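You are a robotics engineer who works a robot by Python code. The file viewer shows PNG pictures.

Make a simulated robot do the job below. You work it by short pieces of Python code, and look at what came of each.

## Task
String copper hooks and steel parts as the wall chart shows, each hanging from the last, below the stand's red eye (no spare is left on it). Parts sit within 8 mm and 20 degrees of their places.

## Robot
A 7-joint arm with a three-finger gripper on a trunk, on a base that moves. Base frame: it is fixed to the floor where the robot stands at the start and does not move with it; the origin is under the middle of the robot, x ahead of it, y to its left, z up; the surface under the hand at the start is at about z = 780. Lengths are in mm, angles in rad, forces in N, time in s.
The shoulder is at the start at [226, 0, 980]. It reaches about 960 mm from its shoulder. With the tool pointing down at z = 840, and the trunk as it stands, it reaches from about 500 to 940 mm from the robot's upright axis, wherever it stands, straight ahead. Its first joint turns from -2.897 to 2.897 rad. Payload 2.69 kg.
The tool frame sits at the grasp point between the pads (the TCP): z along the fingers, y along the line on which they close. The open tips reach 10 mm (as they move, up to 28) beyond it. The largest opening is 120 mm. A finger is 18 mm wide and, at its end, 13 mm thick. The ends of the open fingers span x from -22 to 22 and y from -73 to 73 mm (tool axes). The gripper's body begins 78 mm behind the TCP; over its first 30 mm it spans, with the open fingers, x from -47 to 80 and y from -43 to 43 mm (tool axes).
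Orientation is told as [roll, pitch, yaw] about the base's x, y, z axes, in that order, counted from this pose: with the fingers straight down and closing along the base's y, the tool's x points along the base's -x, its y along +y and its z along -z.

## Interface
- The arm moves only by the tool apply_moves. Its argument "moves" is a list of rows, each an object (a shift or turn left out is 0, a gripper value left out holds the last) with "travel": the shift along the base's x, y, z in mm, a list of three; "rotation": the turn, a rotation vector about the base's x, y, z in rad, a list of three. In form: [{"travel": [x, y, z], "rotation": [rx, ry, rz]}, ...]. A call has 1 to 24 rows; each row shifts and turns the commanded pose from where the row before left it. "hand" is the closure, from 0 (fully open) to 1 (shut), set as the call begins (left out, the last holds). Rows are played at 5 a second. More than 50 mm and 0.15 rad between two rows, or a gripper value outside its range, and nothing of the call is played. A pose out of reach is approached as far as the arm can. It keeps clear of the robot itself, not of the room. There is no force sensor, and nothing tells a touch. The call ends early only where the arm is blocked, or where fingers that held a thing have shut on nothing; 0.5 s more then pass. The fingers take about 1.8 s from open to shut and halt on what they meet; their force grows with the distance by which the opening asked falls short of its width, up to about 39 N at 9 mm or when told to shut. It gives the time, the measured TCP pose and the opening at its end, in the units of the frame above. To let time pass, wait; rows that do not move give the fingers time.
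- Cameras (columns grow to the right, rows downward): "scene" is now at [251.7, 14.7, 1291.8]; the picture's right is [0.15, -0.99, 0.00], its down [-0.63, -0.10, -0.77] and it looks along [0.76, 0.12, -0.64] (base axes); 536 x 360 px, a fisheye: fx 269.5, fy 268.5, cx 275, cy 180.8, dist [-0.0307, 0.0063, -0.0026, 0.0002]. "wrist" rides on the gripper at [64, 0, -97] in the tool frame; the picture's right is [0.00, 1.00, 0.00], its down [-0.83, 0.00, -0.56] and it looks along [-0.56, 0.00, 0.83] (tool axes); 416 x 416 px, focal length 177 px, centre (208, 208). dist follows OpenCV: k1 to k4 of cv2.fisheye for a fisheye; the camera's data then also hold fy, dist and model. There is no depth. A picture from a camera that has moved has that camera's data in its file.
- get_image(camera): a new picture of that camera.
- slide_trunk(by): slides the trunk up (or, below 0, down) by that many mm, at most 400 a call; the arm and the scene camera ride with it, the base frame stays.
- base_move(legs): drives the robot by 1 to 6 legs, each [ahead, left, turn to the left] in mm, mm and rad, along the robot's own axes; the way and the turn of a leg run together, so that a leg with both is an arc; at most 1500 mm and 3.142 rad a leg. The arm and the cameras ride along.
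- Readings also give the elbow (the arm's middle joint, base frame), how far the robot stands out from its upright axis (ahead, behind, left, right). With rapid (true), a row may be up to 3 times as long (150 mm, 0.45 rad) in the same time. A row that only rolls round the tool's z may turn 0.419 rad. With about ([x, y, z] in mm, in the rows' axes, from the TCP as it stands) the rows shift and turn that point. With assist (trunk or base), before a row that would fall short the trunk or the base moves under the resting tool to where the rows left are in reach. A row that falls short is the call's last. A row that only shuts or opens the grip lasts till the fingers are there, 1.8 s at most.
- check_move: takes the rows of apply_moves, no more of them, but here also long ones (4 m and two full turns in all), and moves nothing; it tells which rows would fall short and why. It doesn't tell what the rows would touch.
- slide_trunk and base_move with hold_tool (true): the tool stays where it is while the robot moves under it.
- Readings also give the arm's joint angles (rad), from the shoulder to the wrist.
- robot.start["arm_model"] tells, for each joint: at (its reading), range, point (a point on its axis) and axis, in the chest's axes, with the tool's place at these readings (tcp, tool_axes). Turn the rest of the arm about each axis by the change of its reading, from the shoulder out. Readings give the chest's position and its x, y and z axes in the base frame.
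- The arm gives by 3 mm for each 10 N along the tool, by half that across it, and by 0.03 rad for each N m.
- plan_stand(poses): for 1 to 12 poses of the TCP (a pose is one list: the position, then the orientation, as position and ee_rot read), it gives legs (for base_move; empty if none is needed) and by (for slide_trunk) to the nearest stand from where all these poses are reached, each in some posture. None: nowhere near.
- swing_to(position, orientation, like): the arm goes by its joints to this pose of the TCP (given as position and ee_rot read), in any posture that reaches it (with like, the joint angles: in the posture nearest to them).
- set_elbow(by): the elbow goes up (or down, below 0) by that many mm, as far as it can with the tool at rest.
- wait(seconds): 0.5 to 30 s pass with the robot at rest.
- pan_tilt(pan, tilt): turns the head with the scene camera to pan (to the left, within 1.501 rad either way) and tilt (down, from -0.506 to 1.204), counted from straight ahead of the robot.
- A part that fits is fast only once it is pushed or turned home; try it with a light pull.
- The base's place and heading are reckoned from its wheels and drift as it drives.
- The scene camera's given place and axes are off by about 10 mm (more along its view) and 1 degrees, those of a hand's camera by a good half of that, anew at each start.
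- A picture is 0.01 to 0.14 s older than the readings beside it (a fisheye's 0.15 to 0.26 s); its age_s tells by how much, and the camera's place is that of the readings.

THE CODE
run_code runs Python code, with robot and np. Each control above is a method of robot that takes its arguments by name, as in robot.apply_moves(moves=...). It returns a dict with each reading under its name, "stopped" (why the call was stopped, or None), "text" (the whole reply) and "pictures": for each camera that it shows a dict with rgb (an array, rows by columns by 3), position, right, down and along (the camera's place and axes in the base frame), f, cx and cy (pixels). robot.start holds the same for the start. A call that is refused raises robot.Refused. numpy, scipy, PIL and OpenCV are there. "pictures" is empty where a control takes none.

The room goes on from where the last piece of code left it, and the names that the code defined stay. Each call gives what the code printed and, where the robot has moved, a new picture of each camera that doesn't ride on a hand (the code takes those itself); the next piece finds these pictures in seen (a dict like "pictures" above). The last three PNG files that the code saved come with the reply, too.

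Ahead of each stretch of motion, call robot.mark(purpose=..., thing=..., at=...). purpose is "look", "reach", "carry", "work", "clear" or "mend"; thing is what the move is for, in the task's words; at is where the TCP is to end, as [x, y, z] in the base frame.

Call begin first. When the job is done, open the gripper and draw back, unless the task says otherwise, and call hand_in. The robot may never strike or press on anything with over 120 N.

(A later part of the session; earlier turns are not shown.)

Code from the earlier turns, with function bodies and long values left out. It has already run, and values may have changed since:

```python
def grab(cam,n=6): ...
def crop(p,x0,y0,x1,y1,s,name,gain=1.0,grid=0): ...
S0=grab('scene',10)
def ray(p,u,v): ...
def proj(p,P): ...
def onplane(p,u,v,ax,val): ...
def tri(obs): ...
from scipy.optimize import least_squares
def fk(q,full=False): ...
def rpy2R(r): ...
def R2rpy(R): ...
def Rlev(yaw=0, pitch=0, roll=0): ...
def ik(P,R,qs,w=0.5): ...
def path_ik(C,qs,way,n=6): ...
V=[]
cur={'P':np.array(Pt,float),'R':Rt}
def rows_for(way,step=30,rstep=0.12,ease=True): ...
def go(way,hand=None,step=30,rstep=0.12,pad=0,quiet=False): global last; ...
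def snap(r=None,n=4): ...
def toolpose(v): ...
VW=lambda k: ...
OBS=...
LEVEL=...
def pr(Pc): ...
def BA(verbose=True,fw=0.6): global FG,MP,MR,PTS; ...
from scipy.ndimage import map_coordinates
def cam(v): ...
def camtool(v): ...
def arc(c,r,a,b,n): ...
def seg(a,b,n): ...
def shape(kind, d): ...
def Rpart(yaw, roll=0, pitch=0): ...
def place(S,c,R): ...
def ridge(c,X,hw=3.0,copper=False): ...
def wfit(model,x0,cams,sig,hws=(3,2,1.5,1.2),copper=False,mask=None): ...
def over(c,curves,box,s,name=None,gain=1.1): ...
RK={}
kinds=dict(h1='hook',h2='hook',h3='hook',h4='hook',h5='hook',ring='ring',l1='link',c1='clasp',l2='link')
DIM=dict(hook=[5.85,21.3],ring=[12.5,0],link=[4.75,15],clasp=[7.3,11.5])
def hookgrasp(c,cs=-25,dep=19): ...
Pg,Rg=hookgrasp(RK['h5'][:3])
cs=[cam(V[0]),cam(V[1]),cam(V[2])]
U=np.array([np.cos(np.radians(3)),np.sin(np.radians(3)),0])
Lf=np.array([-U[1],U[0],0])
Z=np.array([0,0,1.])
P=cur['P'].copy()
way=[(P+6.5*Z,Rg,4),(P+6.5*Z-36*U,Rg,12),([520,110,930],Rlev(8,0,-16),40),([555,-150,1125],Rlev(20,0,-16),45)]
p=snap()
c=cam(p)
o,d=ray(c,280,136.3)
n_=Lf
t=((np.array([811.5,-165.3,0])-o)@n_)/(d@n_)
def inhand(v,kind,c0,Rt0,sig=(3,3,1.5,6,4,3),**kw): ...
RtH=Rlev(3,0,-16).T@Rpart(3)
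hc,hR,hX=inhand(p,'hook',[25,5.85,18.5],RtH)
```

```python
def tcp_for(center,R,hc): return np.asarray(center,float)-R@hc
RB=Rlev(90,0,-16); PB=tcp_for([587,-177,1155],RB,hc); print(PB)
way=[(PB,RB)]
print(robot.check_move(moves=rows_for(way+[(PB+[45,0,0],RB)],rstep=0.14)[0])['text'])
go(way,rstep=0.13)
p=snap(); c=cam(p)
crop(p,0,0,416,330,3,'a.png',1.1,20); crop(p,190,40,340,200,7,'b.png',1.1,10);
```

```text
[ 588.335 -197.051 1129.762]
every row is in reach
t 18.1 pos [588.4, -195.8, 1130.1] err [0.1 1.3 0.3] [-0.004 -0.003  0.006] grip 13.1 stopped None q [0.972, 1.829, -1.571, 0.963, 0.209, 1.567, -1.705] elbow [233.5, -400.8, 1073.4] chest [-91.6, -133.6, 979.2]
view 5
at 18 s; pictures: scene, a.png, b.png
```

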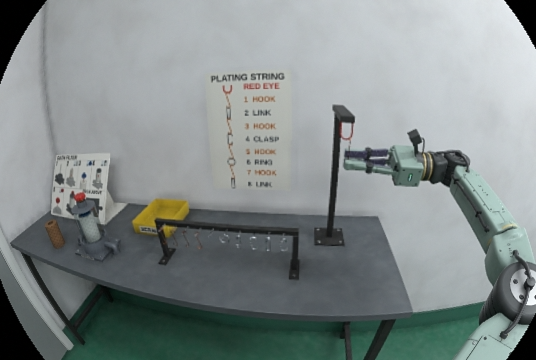

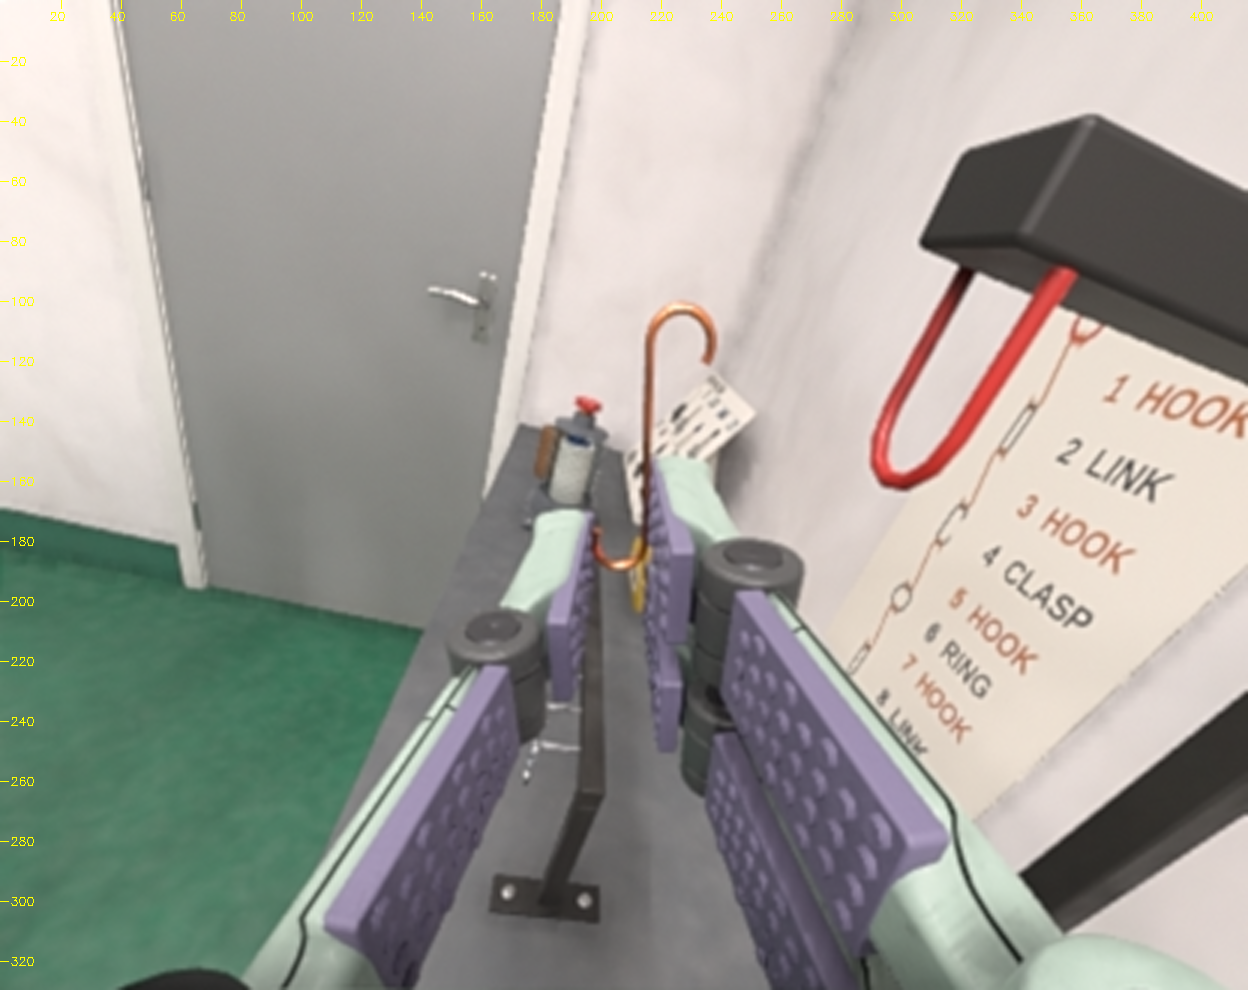

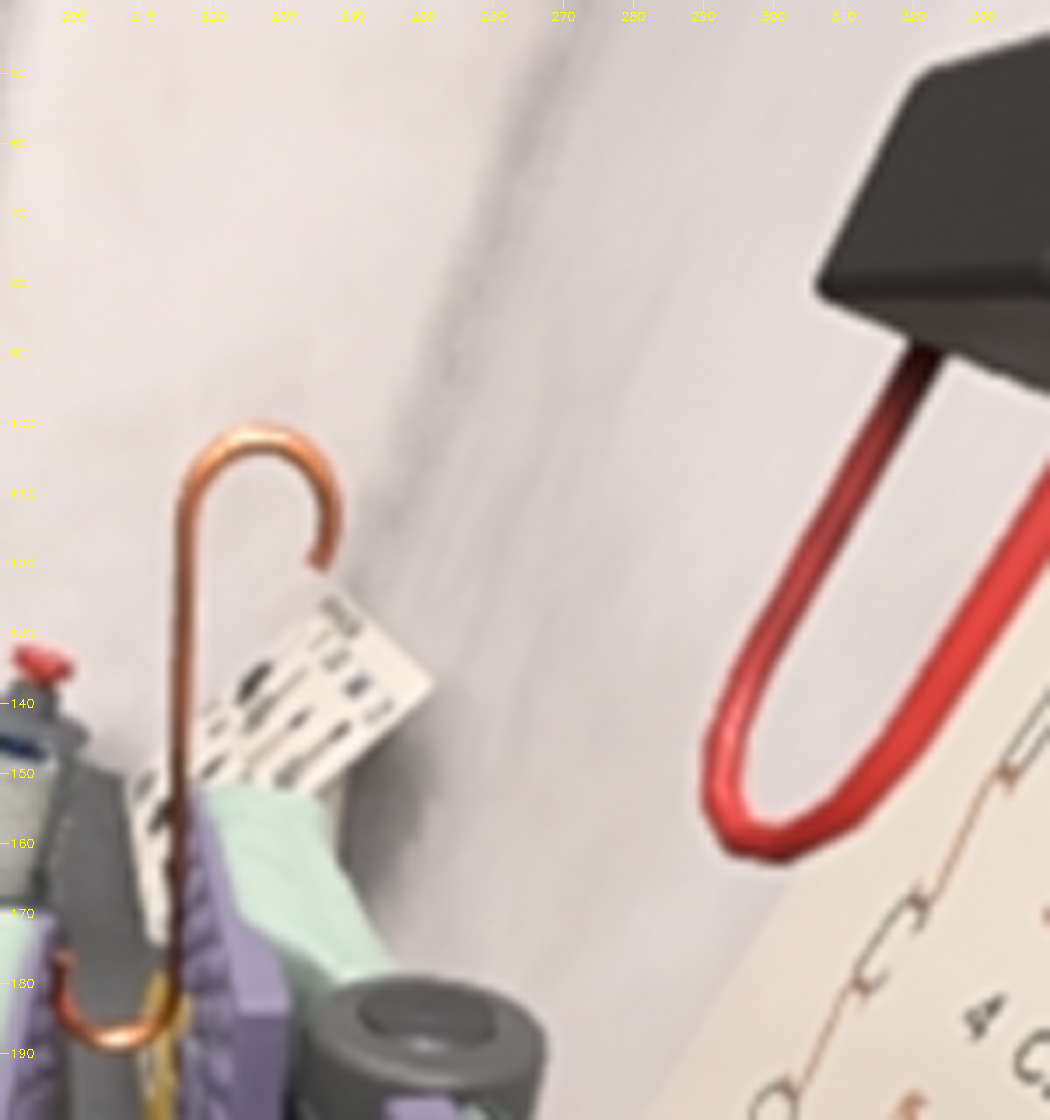

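```python
c4,c5=cam(V[4]),cam(V[5])
print(tri([(c4,284.3,77.3),(c5,322.3,89)]),tri([(c4,318,88.5),(c5,355,89.8)]))
def blob(v,u,w,rad=3):
    im=v['rgb'].mean(2); 
    for _ in range(3):
        x0,y0=int(round(u))-rad,int(round(w))-rad; a=im[y0:y0+2*rad+1,x0:x0+2*rad+1]; a=np.clip(a-a.min()-12,0,50); yy,xx=np.mgrid[y0:y0+2*rad+1,x0:x0+2*rad+1]; a=a*(np.hypot(xx-u,yy-w)<=rad); u,w=(a*xx).sum()/a.sum(),(a*yy).sum()/a.sum()
    return (round(u,2),round(w,2))
OBS['sfl'][4]=(190.3,269.7);OBS['sfr'][4]=(215.3,281.2);OBS['sbl'][4]=(199.3,251.4);OBS['sbr'][4]=(221.3,261.7)
OBS['rrf'][5]=blob(V[5],168.8,296.7);OBS['rrb'][5]=blob(V[5],194.3,299.7); print(OBS['rrf'],OBS['rrb'])
OBS['p6'].update({4:(11.6,238.3),2:(305.3,129.1)});OBS['p7'].update({4:(32.7,248.8),2:(365.7,150.8)});OBS['p8'][4]=(54.1,259.5);OBS['p4'][2]=(155.8,76)
OBS['p5']={1:(209.4,138.6),2:(236,104.6)}
OBS['eL']={4:(284.3,77.3),5:(322.3,89)};OBS['eR']={4:(318,88.5),5:(355,89.8)}; LEVEL.append(['eL','eR']); LEVEL[4].append('p5')
OBS['sfr'][2]=(364,226);OBS['sfl'][2]=(334.5,218.2)
BA()
```

```text
(array([ 638.452, -160.147, 1204.624]), [array([ 0.4, -0.7]), array([-0.4,  0.9])]) (array([ 640.379, -186.237, 1204.872]), [array([ 0.5, -0.7]), array([-0.7,  1.2])])
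{1: (384.3, 247.3), 'W0': (255.3, 190.5), 'W1': (290.8, 263), 5: (np.float64(168.77), np.float64(296.95))} {1: (351.8, 218.8), 'W0': (252.2, 215.2), 'W1': (286.2, 277), 5: (np.float64(194.37), np.float64(299.76))}
F 1 0 -1 0 [-0.081 -1.067]
cost 21.138458696898297 mount [ 57.231   0.653 -92.971] [ 0.002  0.002 -0.011] sd [0.515 0.2   1.007 0.001 0.002 0.001] fing [ 8.732 13.068  9.529 27.804 46.747 60.594 13.225  1.706  1.8  ]
{0: array([-0.323,  0.188, -0.234, -0.   , -0.   ,  0.   ]), 1: array([ 0.287, -0.513,  0.145, -0.   ,  0.   , -0.   ]), 2: array([-0.043,  0.21 , -0.165,  0.   , -0.   ,  0.   ]), 4: array([ 0.001,  0.043,  0.421,  0.   , -0.001,  0.   ]), 5: array([ 0.009, -0.052, -0.278, -0.   ,  0.   , -0.   ]), 'W0': array([-2.495, -3.977, -0.108, -0.   ,  0.   ,  0.   ]), 'W1': array([ 0.121,  0.17 ,  0.234,  0.001, -0.   , -0.   ])}
rlf [578.6 335.6 785.7] [1.4 1.5 0.9]
rlb [637.4 338.8 785.7] [1.7 1.6 0.9]
rrf [601.  -68.9 785.8] [0.9 0.7 0.8]
rrb [660.5 -65.5 785.7] [0.9 0.7 0.8]
sfl [ 770.3 -131.1  786.9] [1.2 0.8 1. ]
sfr [ 774.3 -202.8  787. ] [1.3 0.9 1. ]
sbl [ 843.3 -126.6  787. ] [1.6 0.9 1. ]
sbr [ 846.2 -198.6  787. ] [1.7 1.  1. ]
barL [600.5 342.2 922.2] [5.  5.6 1. ]
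barR [622.3 -76.1 922.1] [1.6 1.1 1.1]
h5t [583.3 146.7 910. ] [2.8 0.5 0.9]
h5b [583.  158.2 869.9] [3.8 0.7 1.9]
h4t [581.  184.9 910. ] [3.1 1.  0.9]
h3t [578.9 223.1 910. ] [3.2 1.7 0.9]
h3b [572.7 231.5 872.7] [6.4 3.9 3.2]
h2t [576.2 260.8 910. ] [3.2 2.4 0.9]
h2b [574.5 271.8 870.4] [6.4 5.4 3.2]
h1t [573.1 297.9 910. ] [3.  3.  0.9]
c1t [587.5  30.8 909. ] [1.6 0.9 0.7]
l1b [583.5  76.6 879.1] [2.  0.8 1. ]
ringb [582.6 113.9 892.7] [2.6 0.6 1.1]
p3 [562.7 227.4 918. ] [2.4 1.4 0.7]
p2 [561.  265.3 918.1] [2.4 2.  0.7]
p4 [565.1 189.4 917.9] [2.  0.8 0.6]
p6 [568.6 113.7 918.1] [1.1 0.4 0.6]
p7 [571.   75.7 918.1] [1.  0.5 0.6]
p8 [573.1  37.9 918. ] [1.  0.5 0.6]
lab [705.4 517.  815.6] [12.4 16.2  5.7]
lab2 [697.  506.9 792.1] [12.1 15.8  6.7]
ch_ring [935.  201.7 989.2] [20.6  3.   1.8]
ch_cb [ 938.6  201.9 1057.2] [16.3  2.5  3.3]
tc [ 484.4 -392.4  774.2] [1.6 1.4 2.2]
p5 [566.1 151.4 918. ] [1.8 0.4 0.6]
eL [ 638.7 -160.2 1205.2] [0.8 0.7 0.8]
eR [ 640.6 -186.5 1205.4] [0.8 0.8 0.8]
at 18 s; pictures: none, as the robot has not moved
```

```python
def eyeshape(r): A=arc((0,r),r,180,360,20); return np.r_[seg([-r,30],A[0],10),A,seg(A[-1],[r,30],10)]
def redpts(c,X):
    uv=proj(c,X); T=np.gradient(uv,axis=0); T/=np.linalg.norm(T,axis=1)[:,None]; Nn=np.c_[-T[:,1],T[:,0]]; s=np.arange(-7,7.01,.2)
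    Q=uv[:,None]+s[None,:,None]*Nn[:,None]; a=c['rgb']; red=np.clip(((a[...,0]-a[...,1])/(a[...,0]+a[...,1]+1)-0.1)/0.15,0,1)
    w=map_coordinates(red,[Q[...,1],Q[...,0]],order=1); off=(w*s).sum(1)/(w.sum(1)+1e-9); return uv+off[:,None]*Nn,Nn
c4,c5=cam(V[4]),cam(V[5]); x=np.array([639.6,-173.3,1165,13.1,3])
em=lambda x:place(eyeshape(x[3]),x[:3],Rpart(x[4]))
for _ in range(5):
    M=[redpts(c,em(x)) for c in (c4,c5)]
    s=least_squares(lambda y:np.concatenate([((proj(c,em(y))-u)*n).sum(1) for c,(u,n) in zip((c4,c5),M)]),x,loss='soft_l1'); x=s.x
print(x,np.abs(s.fun).mean()); EYE=x[:3].copy(); EX=em(x)
hc,hR,hX=inhand(V[4],'hook',[25,5.85,18.5],RtH)
top=hc+hR[:,2]*DIM['hook'][1]; print('top curl centre in tool',top)
RI=Rlev(91,0,-16)
P1=tcp_for(EYE+9*Z,RI,top); print(P1,cur['P'])
robot.mark(purpose='carry',thing='copper hook',at=list(map(float,P1-12*Z)))
go([(P1-16*U,RI,18),(P1,RI,8),(P1-8*Z,RI,4)])
p=snap(); c=cam(p); over(c,[EX],(170,20,300,200),7,'a.png');
Sx=grab('scene',4); crop(Sx,320,110,380,180,14,'b.png',1.1,10);
```

```text
[ 639.002 -174.272 1165.781   12.515    4.64 ] 0.1459710562185898
in hand [24.88  5.68 19.56  5.49 -1.55 -1.05] [0.1 0.1 1.  4.5 0.6 1.5] [47] 0.17
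top curl centre in tool [45.49  11.035 19.115]
[ 641.267 -193.35  1128.012] [ 588.335 -197.051 1129.762]
t 20.1 pos [642.6, -193.0, 1120.6] err [1.3 0.4 0.6] [-0.002 -0.001 -0.005] grip 13.1 stopped None q [0.693, 1.78, -1.59, 0.503, 0.15, 1.761, -1.674] elbow [299.8, -328.9, 1054.0] chest [-91.4, -133.6, 979.2]
view 6
at 20 s; pictures: scene, a.png, b.png
```

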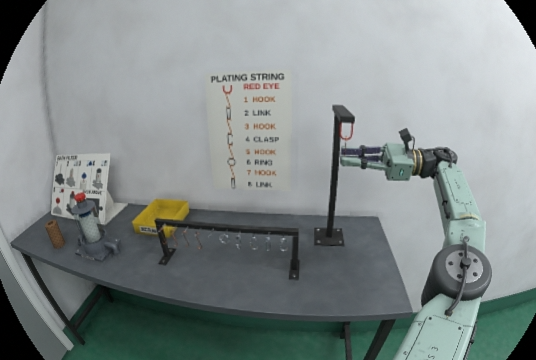

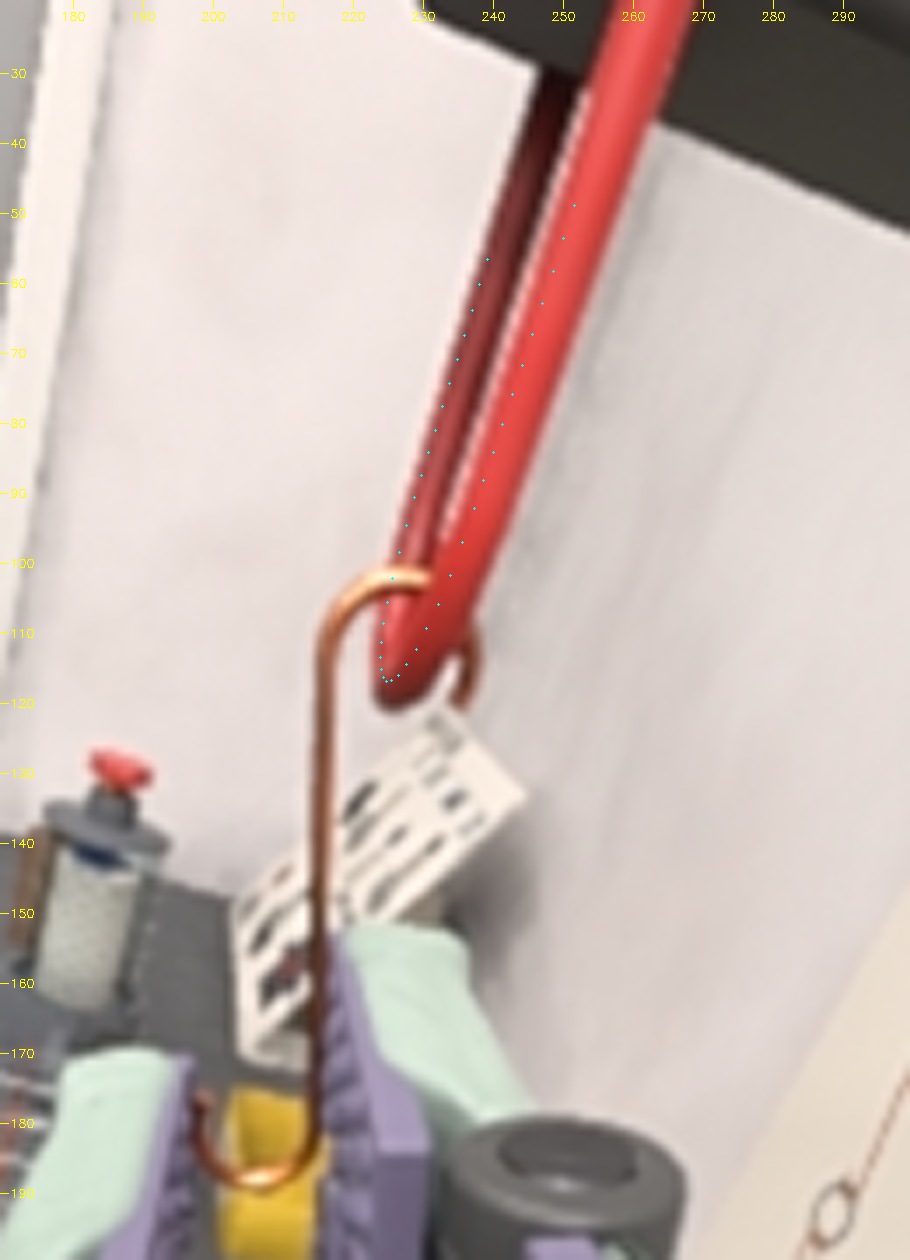

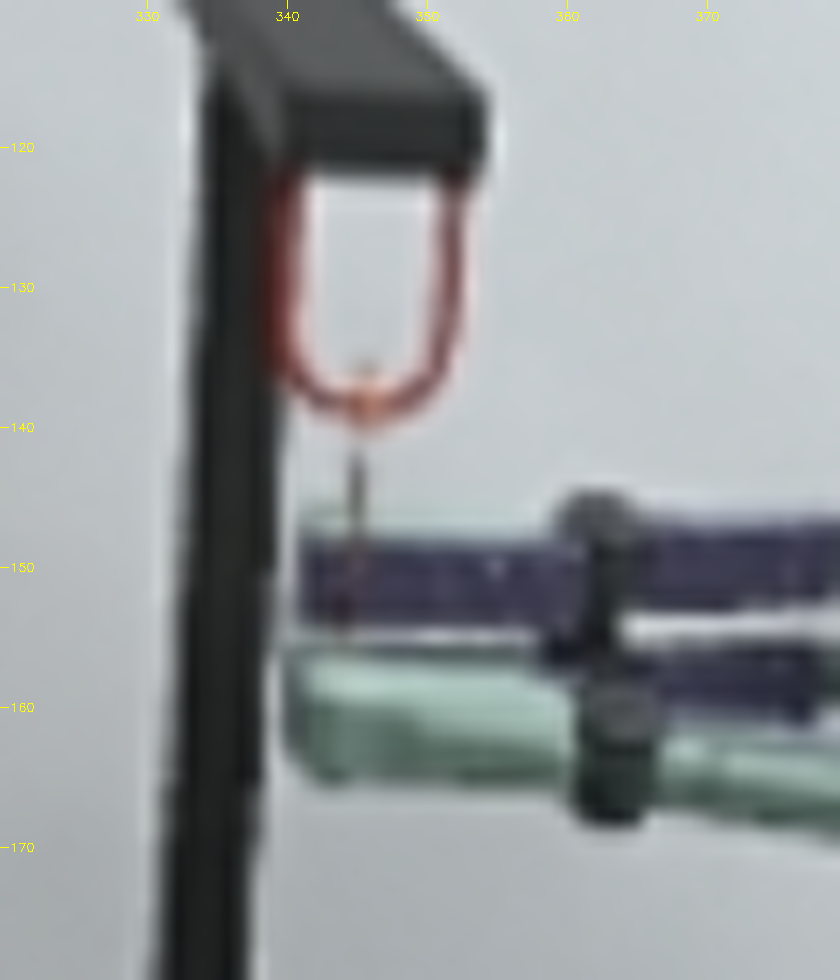

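```python
a=onplane(c,226,117.5,1,EYE[1]); b=onplane(c,231,102.5,1,EYE[1]); print(a,b,b-a)
P=cur['P']-4.3*Z
go([(P,RI,3)])
robot.mark(purpose='clear',thing='copper hook',at=list(map(float,P-25*RI[:,2])))
go([],hand=0.78,pad=1)
go([(P-22*RI[:,2],RI,11),(P+[-30,-30,-5],Rlev(76,0,-8),20)])
p=snap(); c=cam(p); over(c,[EX],(140,40,340,240),6,'a.png');
```

```text
[ 639.97  -174.272 1165.639] [ 640.051 -174.272 1173.284] [0.081 0.    7.645]
t 20.7 pos [642.4, -193.2, 1116.4] err [1.1 0.2 0.7] [-0.002 -0.003 -0.003] grip 13.1 stopped None q [0.7, 1.775, -1.59, 0.517, 0.148, 1.754, -1.681] elbow [299.1, -332.1, 1050.4] chest [-91.4, -133.6, 979.2]
t 21.6 pos [641.9, -193.1, 1116.6] err [0.6 0.3 0.9] [-0.002 -0.003  0.001] grip 26.3 stopped None q [0.695, 1.775, -1.588, 0.506, 0.147, 1.763, -1.679] elbow [304.0, -330.5, 1052.6] chest [-91.5, -133.6, 979.2]
t 23.7 pos [611.4, -224.2, 1112.0] err [ 0.1 -0.8  1.3] [-0.002  0.002  0.002] grip 26.3 stopped None q [1.105, 1.794, -1.539, 1.122, 0.152, 1.299, -1.581] elbow [198.7, -428.7, 1059.1] chest [-91.2, -133.6, 981.2]
view 7
at 24 s; pictures: scene, a.png
```

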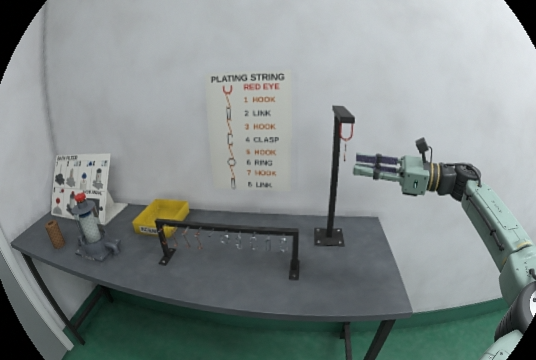

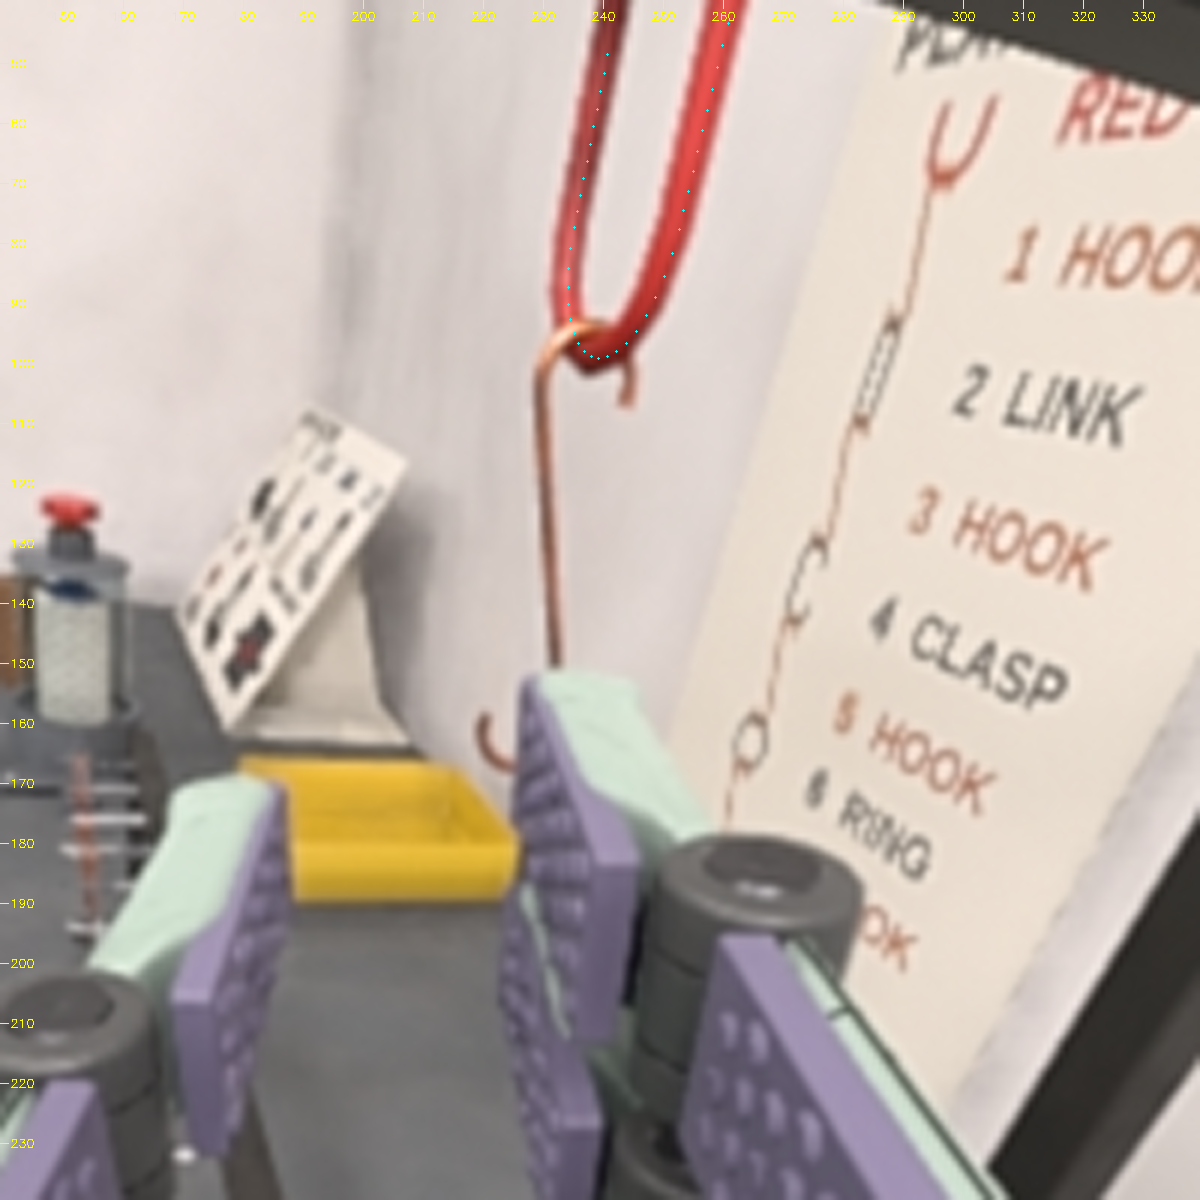

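```python
def hangfit(kind,topguess,yaw0,cams,sig=(2,2,2,15,2,2),roll0=0,**kw):
    S=shape(kind,DIM[kind])-[0,sum(DIM[kind])]; mod=lambda x:place(S,x[:3],Rpart(x[3],x[4],x[5]))
    x,sd,no,e=wfit(mod,list(topguess)+[yaw0,roll0,0],cams,sig,**kw)
    bot=place(np.array([[0,-2*sum(DIM[kind])]]),x[:3],Rpart(*x[3:]))[0]
    print(kind,'top',x.round(1),sd.round(1),no,e,'bottom',bot.round(1)); return x,bot,mod(x)
x,b1,X1=hangfit('hook',EYE+2.5*Z,94,[c],sig=(1,1,1,15,2,1),copper=True)
R3=Rlev(3,0)
cL=np.array([584.5,76.6,898.8]); Pg=cL-7*Z-19*U
robot.mark(purpose='reach',thing='steel link',at=list(map(float,Pg)))
way=[([545,-165,1065],Rlev(35,0),45),([528,25,930],Rlev(8,0),48),(Pg-30*U,R3,25)]
go(way,hand=0.845,rstep=0.14)
p=snap(); c=cam(p)
x,bb,X=hangfit('link',cL+19.75*Z,3,[cam(V[1]),cam(V[2]),c],sig=(2,2,2,3,1,1))
over(c,[X],(120,90,300,240),6,'a.png');
```

```text
hook top [ 638.4 -174.1 1169.1   94.3   -1.5    0.2] [0.3 0.8 0.2 1.9 0.4 0.8] [34] 0.06 bottom [ 639.8 -174.2 1114.8]
t 27.0 pos [535.2, 72.3, 893.8] err [-0.4 -1.7  2. ] [ 0.002 -0.001  0.002] grip 18.3 stopped None q [0.599, 1.339, -1.737, 2.293, -0.286, -1.66, -1.599] elbow [317.8, -299.6, 889.6] chest [-91.7, -133.5, 979.8]
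view 8
link top [586.3  75.6 918.4   2.3   0.2   0.7] [0.2 0.1 0.1 0.8 0.3 0.5] [49, 40, 47] 0.2 bottom [585.9  75.7 878.9]
at 27 s; pictures: scene, a.png
```

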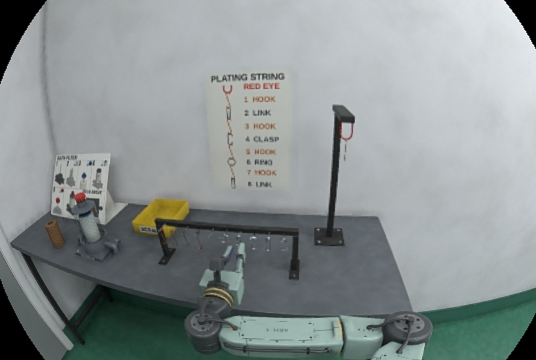

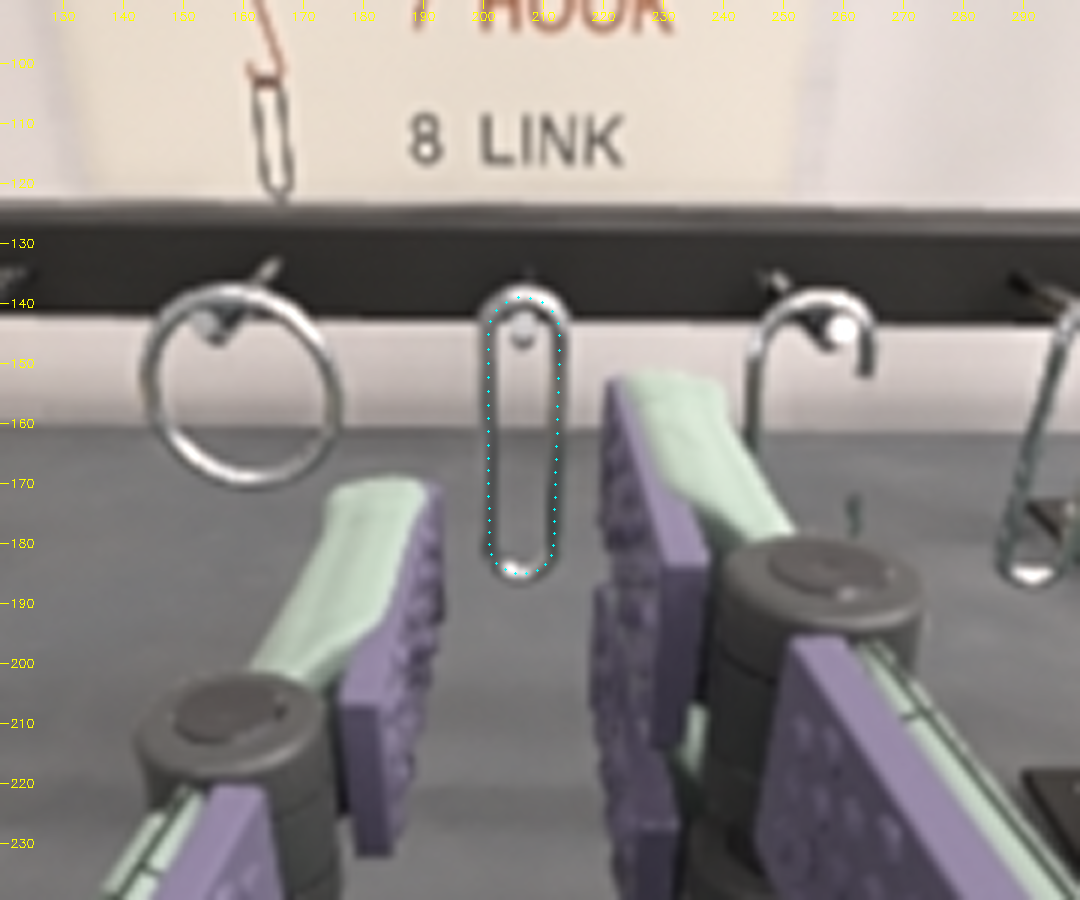

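```python
Pg=Pg+[0.5,0,-0.8]
go([(Pg,R3,10)])
go([],hand=0.935,pad=1)
p=snap(); c=cam(p)
RtP=Rlev(3,0).T@Rpart(3)
lc,lR,lX=inhand(p,'link',[7,0,19],RtP)
over(camtool(p),[lX],(120,90,300,240),6,'a.png');
```

```text
t 28.2 pos [565.2, 76.0, 890.8] err [-0.8  0.4 -0.2] [ 0.001 -0.     0.   ] grip 18.3 stopped None q [0.592, 1.344, -1.719, 2.208, -0.271, -1.578, -1.587] elbow [317.2, -297.2, 891.1] chest [-91.7, -133.4, 979.8]
t 28.9 pos [565.1, 75.9, 891.0] err [-0.9  0.3  0. ] [-0.     0.     0.004] grip 11.9 stopped None q [0.592, 1.344, -1.719, 2.208, -0.271, -1.58, -1.587] elbow [317.2, -297.2, 891.1] chest [-91.6, -133.4, 979.8]
view 9
in hand [10.42 -0.   15.02 -3.76  0.63 -5.11] [0.5 0.1 1.3 5.  0.7 1.5] [45] 0.21
at 29 s; pictures: scene, a.png
```

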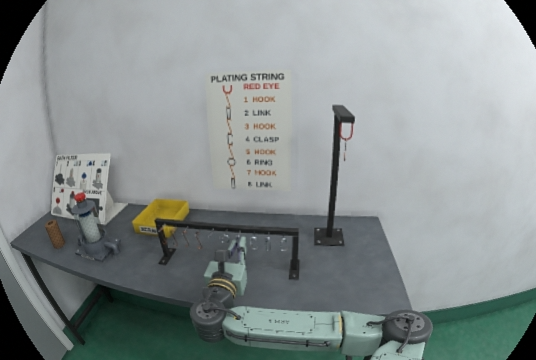

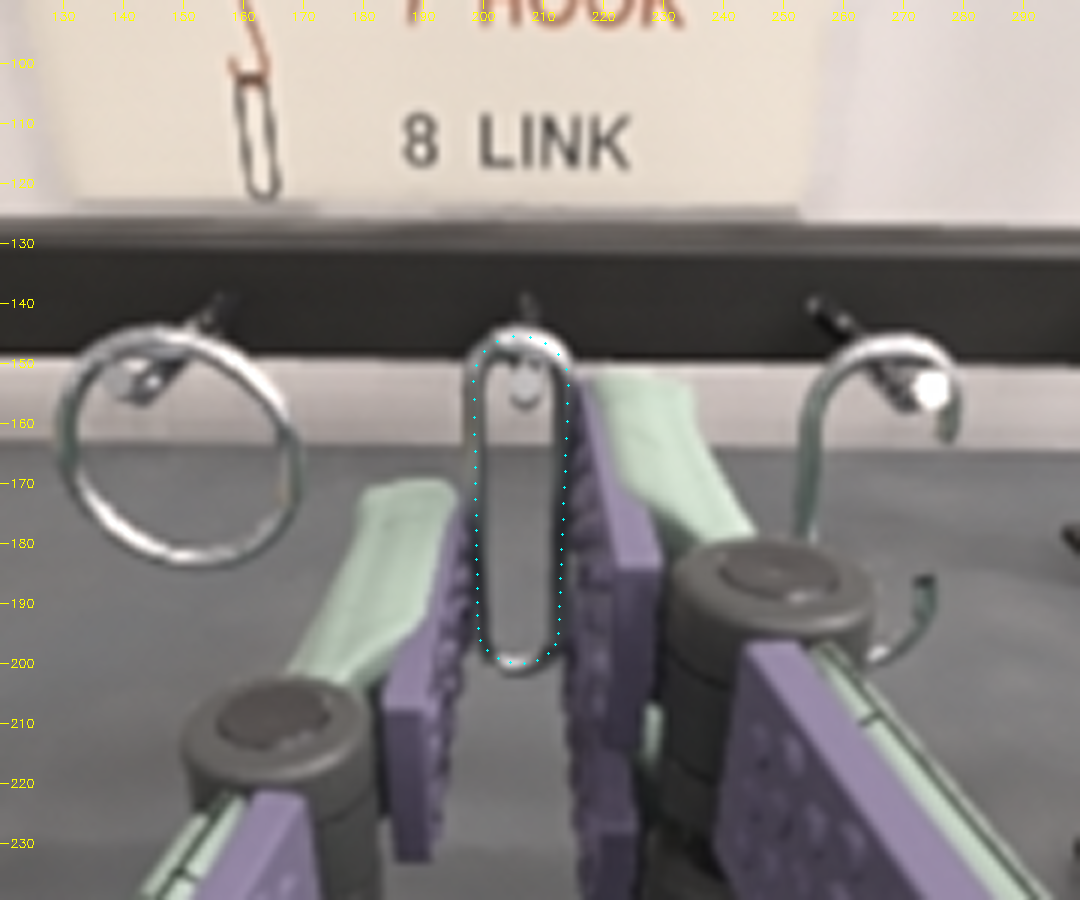

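```python
for n,vs in [('ring',[0,1,2,4,8,9]),('l1',[0,1,2,4,8]),('c1',[0,1,2,4,8,9]),('l2',[0,1,4,8,9]),('h4',[0,1,2,3,8,9]),('h3',[0,1,2,3,8])]:
    k=kinds[n]; mod=lambda x:place(shape(k,x[5:7]),x[:3],Rpart(x[3],x[4]))
    x0=RK[n].copy(); x0[3]=3
    if n=='l2': x0=np.array([588.5,0.3,898.7,3,0,4.9,15])
    if n=='h4': x0=np.array([579,190,890.4,3,0,5.85,21.3])
    x,sd,no,e=wfit(mod,x0,[cam(V[i]) for i in vs],[3,3,3,1,5 if k!='ring' else .01,2,3],hws=(2,1.5,1.5)); RK[n]=x; print(n,x.round(2),sd.round(1),no,e)
mod=lambda x:place(shape('link',x[3:5]),x[:3],RtP)
print(wfit(mod,[8,0,19,5,15],[camtool(V[9])],[3,3,.01,1,2]))
```

```text
ring [582.91 113.85 906.3    2.47   0.    12.41   0.  ] [0.1 0.1 0.1 0.6 0.  0.  3. ] [37, 31, 31, 29, 39, 36] 0.36
l1 [585.18  76.14 898.79   3.14   0.2    4.81  15.08] [0.1 0.1 0.1 0.7 0.2 0.  0.1] [47, 49, 47, 40, 44] 0.25
c1 [586.86  36.9  899.86   2.46  -4.97   7.57  11.47] [0.1 0.1 0.1 0.7 0.3 0.1 0.1] [22, 37, 26, 35, 24, 28] 0.24
l2 [589.36   0.4  898.88   3.19   0.02   4.77  15.32] [0.1 0.1 0.1 0.8 0.2 0.1 0.1] [46, 46, 38, 43, 37] 0.28
h4 [579.11 190.39 890.95   2.6    0.1    5.89  21.33] [0.1 0.1 0.1 0.8 0.1 0.1 0.1] [46, 29, 48, 46, 39, 48] 0.35
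h3 [578.92 229.55 890.28  -1.71   0.05   6.27  21.45] [0.1 0.1 0.1 1.7 0.2 0.2 0.2] [40, 46, 44, 45, 42] 0.25
(array([ 9.121,  0.031, 19.   ,  4.983, 14.505]), array([0.149, 0.055, 0.01 , 0.057, 0.162]), [46], 0.22)
at 29 s; pictures: none, as the robot has not moved
```

```python
DIM=dict(hook=[5.87,21.3],ring=[12.5,0],link=[4.85,15],clasp=[7.5,11.5])
lc,lR,lX=inhand(V[9],'link',[8,0,19.5],RtP,sig=(3,3,.2,2,2,.3))
ltop=lc+lR[:,2]*sum(DIM['link']); print(ltop)
Pins=tcp_for(b1+14.5*Z-0.8*U,R3,ltop); print(Pins)
P=cur['P']+6*Z-0.4*Lf
robot.mark(purpose='carry',thing='steel link',at=list(map(float,Pins-12*Z)))
way=[(P,R3,3),(P-28*U,R3,10),([535,20,945],Rlev(6,0),40),([570,-150,1075],Rlev(6,0),46),(Pins-22*U,R3,17)]
go(way)
p=snap(); c=cam(p)
lc2,lR2,lX=inhand(p,'link',[8,0,19.5],RtP,sig=(3,3,.2,2,2,.3))
x,b1,X1=hangfit('hook',EYE+2.5*Z,94,[cam(V[7]),c],sig=(1,1,1,15,2,1),copper=True)
over(c,[X1],(150,20,270,220),6,'a.png');
```

```text
in hand [ 8.71 -0.   19.46 -0.52 -0.   -0.06] [0.1 0.1 0.2 2.  0.4 0.3] [44] 0.31
[28.56  -0.002 19.442]
[ 619.623 -175.255 1100.761]
t 32.6 pos [597.8, -175.0, 1100.6] err [ 0.1  1.4 -0.2] [ 0.002 -0.    -0.002] grip 11.9 stopped None q [1.269, 1.641, -1.239, 2.236, 0.412, -0.974, -1.827] elbow [144.9, -464.1, 1016.3] chest [-91.7, -133.4, 979.8]
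view 10
in hand [ 8.74 -0.12 19.57 -0.68  2.81 -0.18] [0.2 0.1 0.2 2.1 0.5 0.4] [25] 0.24
hook top [ 638.3 -174.3 1169.2   93.1   -1.4    0.6] [0.1 0.1 0.1 0.6 0.2 0.1] [34, 46] 0.11 bottom [ 639.7 -174.8 1114.9]
at 33 s; pictures: scene, a.png
```

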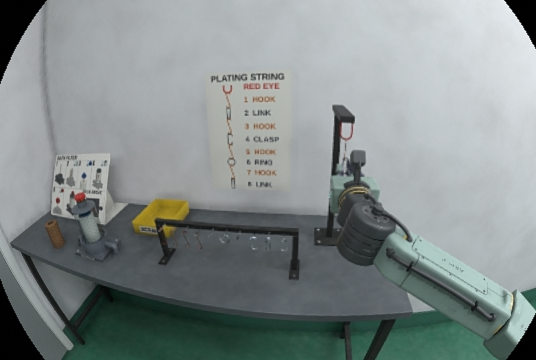

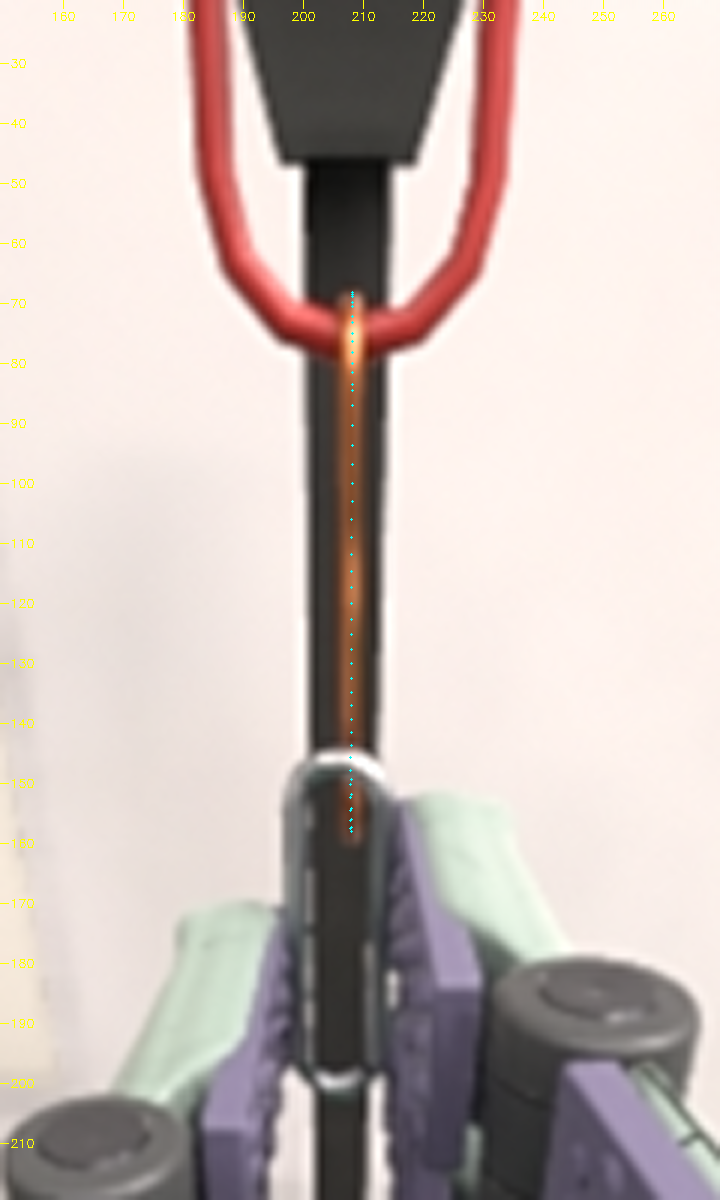

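```python
def delta(v,target,ptool):
    P,R=toolpose(v); return np.asarray(target)-(P+R@ptool)
d=delta(p,b1+14.0*Z-0.5*U,ltop); print(d)
P=cur['P']+d
go([(P-12*U,R3,11),(P,R3,6),(P-9*Z+0.3*U,R3,4.5)])
p=snap(); c=cam(p)
x,bb,X=hangfit('hook',[638.3,-174.3,1169.2],93,[c],sig=(.5,.5,.5,15,2,1),copper=True,roll0=-1.4)
crop(c,170,50,250,210,8,'a.png',1.2,10);
```

```text
[22.065 -0.096 -0.985]
t 34.4 pos [618.1, -175.4, 1091.8] err [-1.9  1.1  1. ] [ 0.004 -0.001 -0.001] grip 11.9 stopped None q [1.229, 1.62, -1.276, 2.178, 0.367, -0.948, -1.829] elbow [162.2, -459.8, 1010.7] chest [-91.6, -133.4, 979.8]
view 11
hook top [ 638.4 -174.2 1168.8   92.2   -2.     0.5] [0.5 0.1 0.4 0.5 2.1 0.1] [49] 0.23 bottom [ 640.4 -174.6 1114.5]
at 34 s; pictures: scene, a.png
```

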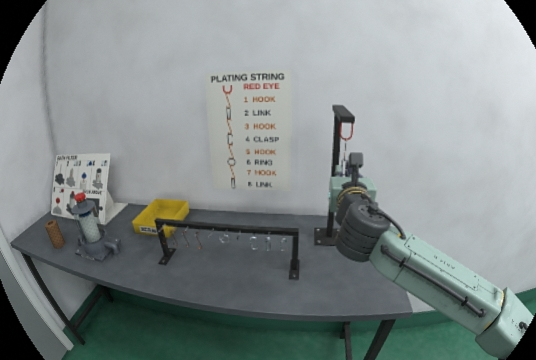

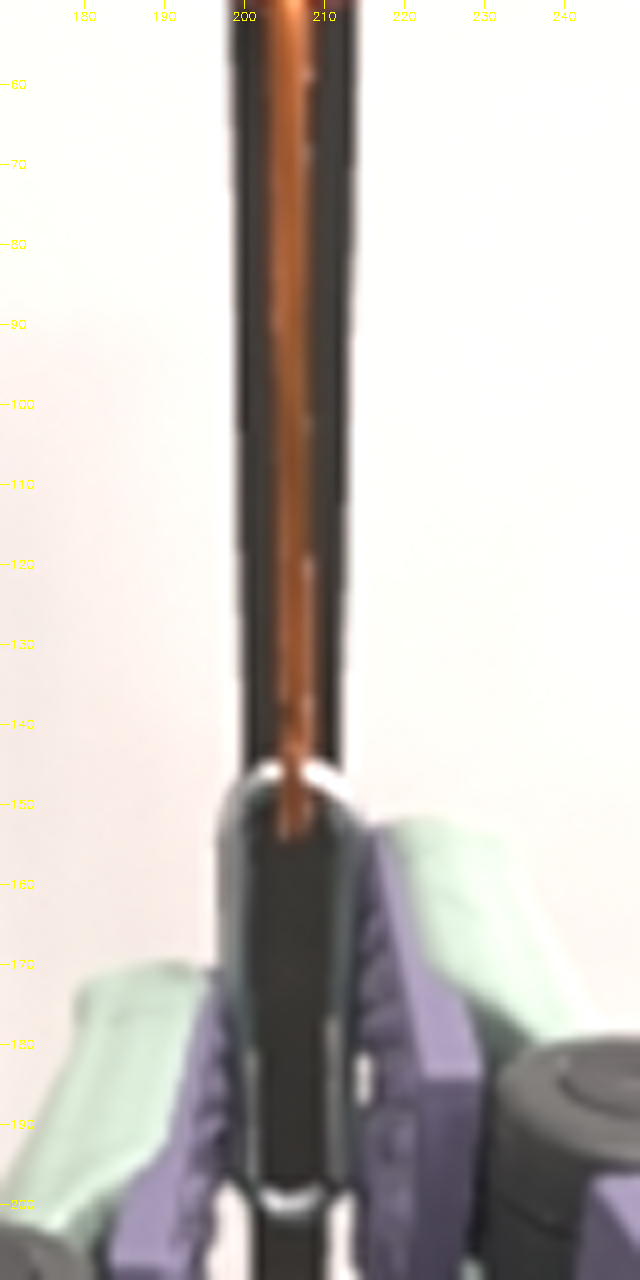

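```python
d=delta(p,b1+2.4*Z,ltop); print(d)
P=cur['P']+[0.6,0,-2.5]
go([(P,R3)])
robot.mark(purpose='clear',thing='steel link',at=list(map(float,P-40*U)))
go([],hand=0.78,pad=1)
go([(P-20*U,R3,10),(P-45*U+6*Lf,R3,15)])
p=snap(); c=cam(p)
x,b2,X2=hangfit('link',b1+2.2*Z,3,[c],sig=(.7,1.5,1.5,10,1,2))
over(c,[X1,X2],(150,60,290,220),7,'a.png');
```

```text
[ 0.679 -0.156 -2.309]
t 35.1 pos [620.2, -176.1, 1089.9] err [-0.4  0.4  1.6] [ 0.003 -0.003 -0.001] grip 11.9 stopped None q [1.229, 1.616, -1.279, 2.178, 0.358, -0.948, -1.827] elbow [161.4, -461.6, 1005.0] chest [-91.8, -133.4, 979.9]
t 35.9 pos [620.5, -175.7, 1089.3] err [-0.1  0.8  1. ] [ 0.003 -0.003 -0.005] grip 26.2 stopped None q [1.227, 1.613, -1.281, 2.178, 0.354, -0.948, -1.827] elbow [161.7, -461.6, 1005.8] chest [-91.6, -133.4, 979.8]
t 37.3 pos [573.8, -173.6, 1088.9] err [-1.6 -0.8  0.6] [ 0.003 -0.003 -0.003] grip 26.2 stopped None q [1.309, 1.614, -1.246, 2.321, 0.384, -1.011, -1.81] elbow [133.9, -471.2, 1006.9] chest [-91.7, -133.4, 979.8]
view 12
link top [ 639.9 -172.9 1116.5   19.5   -0.9   -1.7] [0.7 0.1 0.3 2.4 0.5 1.2] [44] 0.05 bottom [ 641.2 -173.1 1076.8]
at 37 s; pictures: scene, a.png
```

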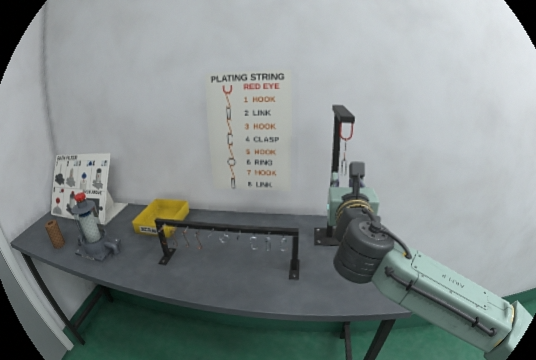

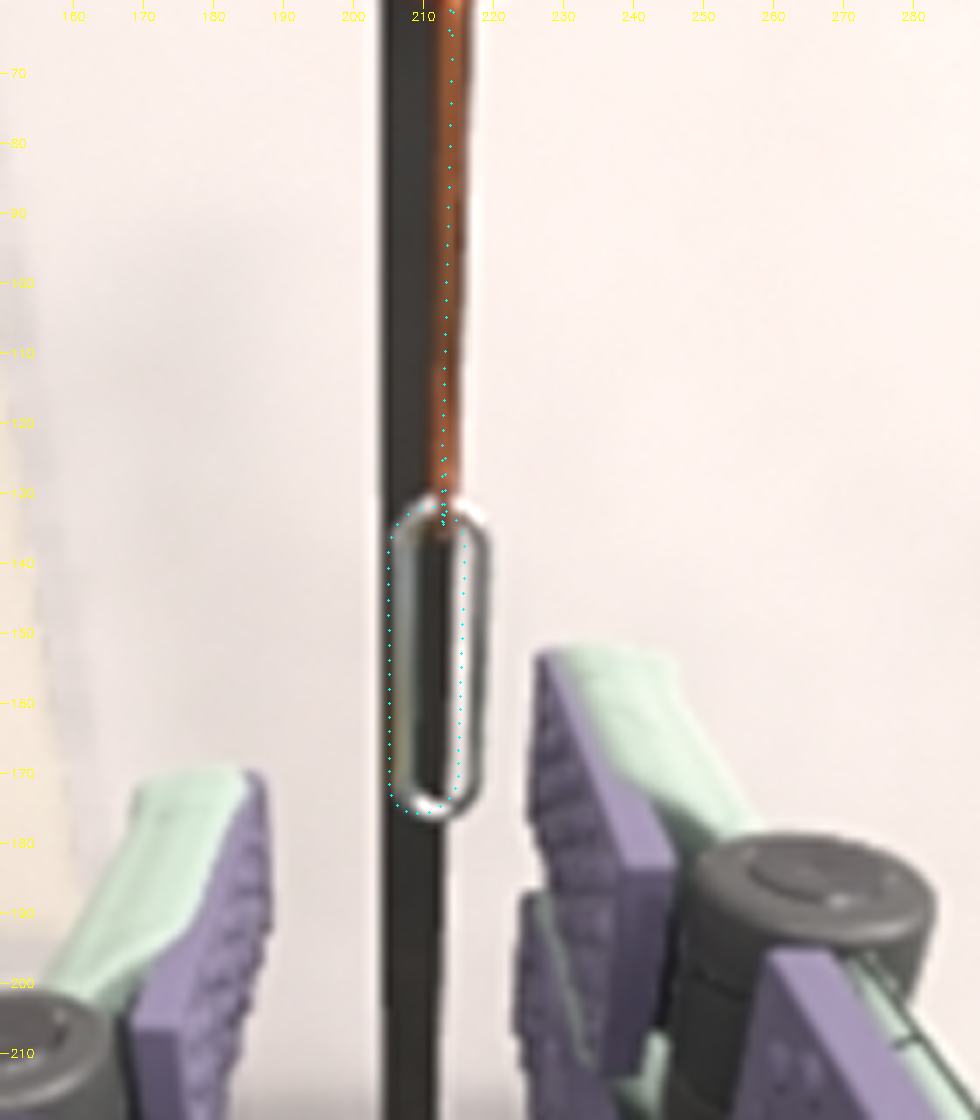

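```python
b2=onplane(c,211.2,174.8,0,639.6); print(b2,onplane(c,213,132,0,639.6))
PH5=np.array([562.56,150.32,864.79]); RH=Rlev(3,0,-16)
Pg=PH5+37.9*Lf
robot.mark(purpose='reach',thing='copper hook',at=list(map(float,Pg)))
go([([528,60,925],Rlev(6,0,-10),46),(Pg-30*U,RH,36),(Pg,RH,10)])
p=snap(); c=cam(p)
hc,hR,hX=inhand(p,'hook',[25,5.85,19],RtH,sig=(3,3,1,3,2,.3),copper=True)
over(camtool(p),[hX],(130,70,300,240),6,'a.png');
```

```text
[ 639.6   -174.246 1078.485] [ 639.6   -174.9   1116.594]
t 40.7 pos [559.4, 188.6, 866.2] err [-1.2  0.4  1.4] [-0.004 -0.001 -0.002] grip 26.2 stopped None q [0.234, 1.421, -1.773, 1.974, -0.202, -1.717, -1.726] elbow [359.7, -181.3, 921.5] chest [-91.7, -133.4, 979.8]
view 13
in hand [24.44  5.5  18.46 -1.86  0.11 -0.04] [0.1 0.  0.4 3.1 0.2 0.3] [47] 0.1
at 41 s; pictures: scene, a.png
```

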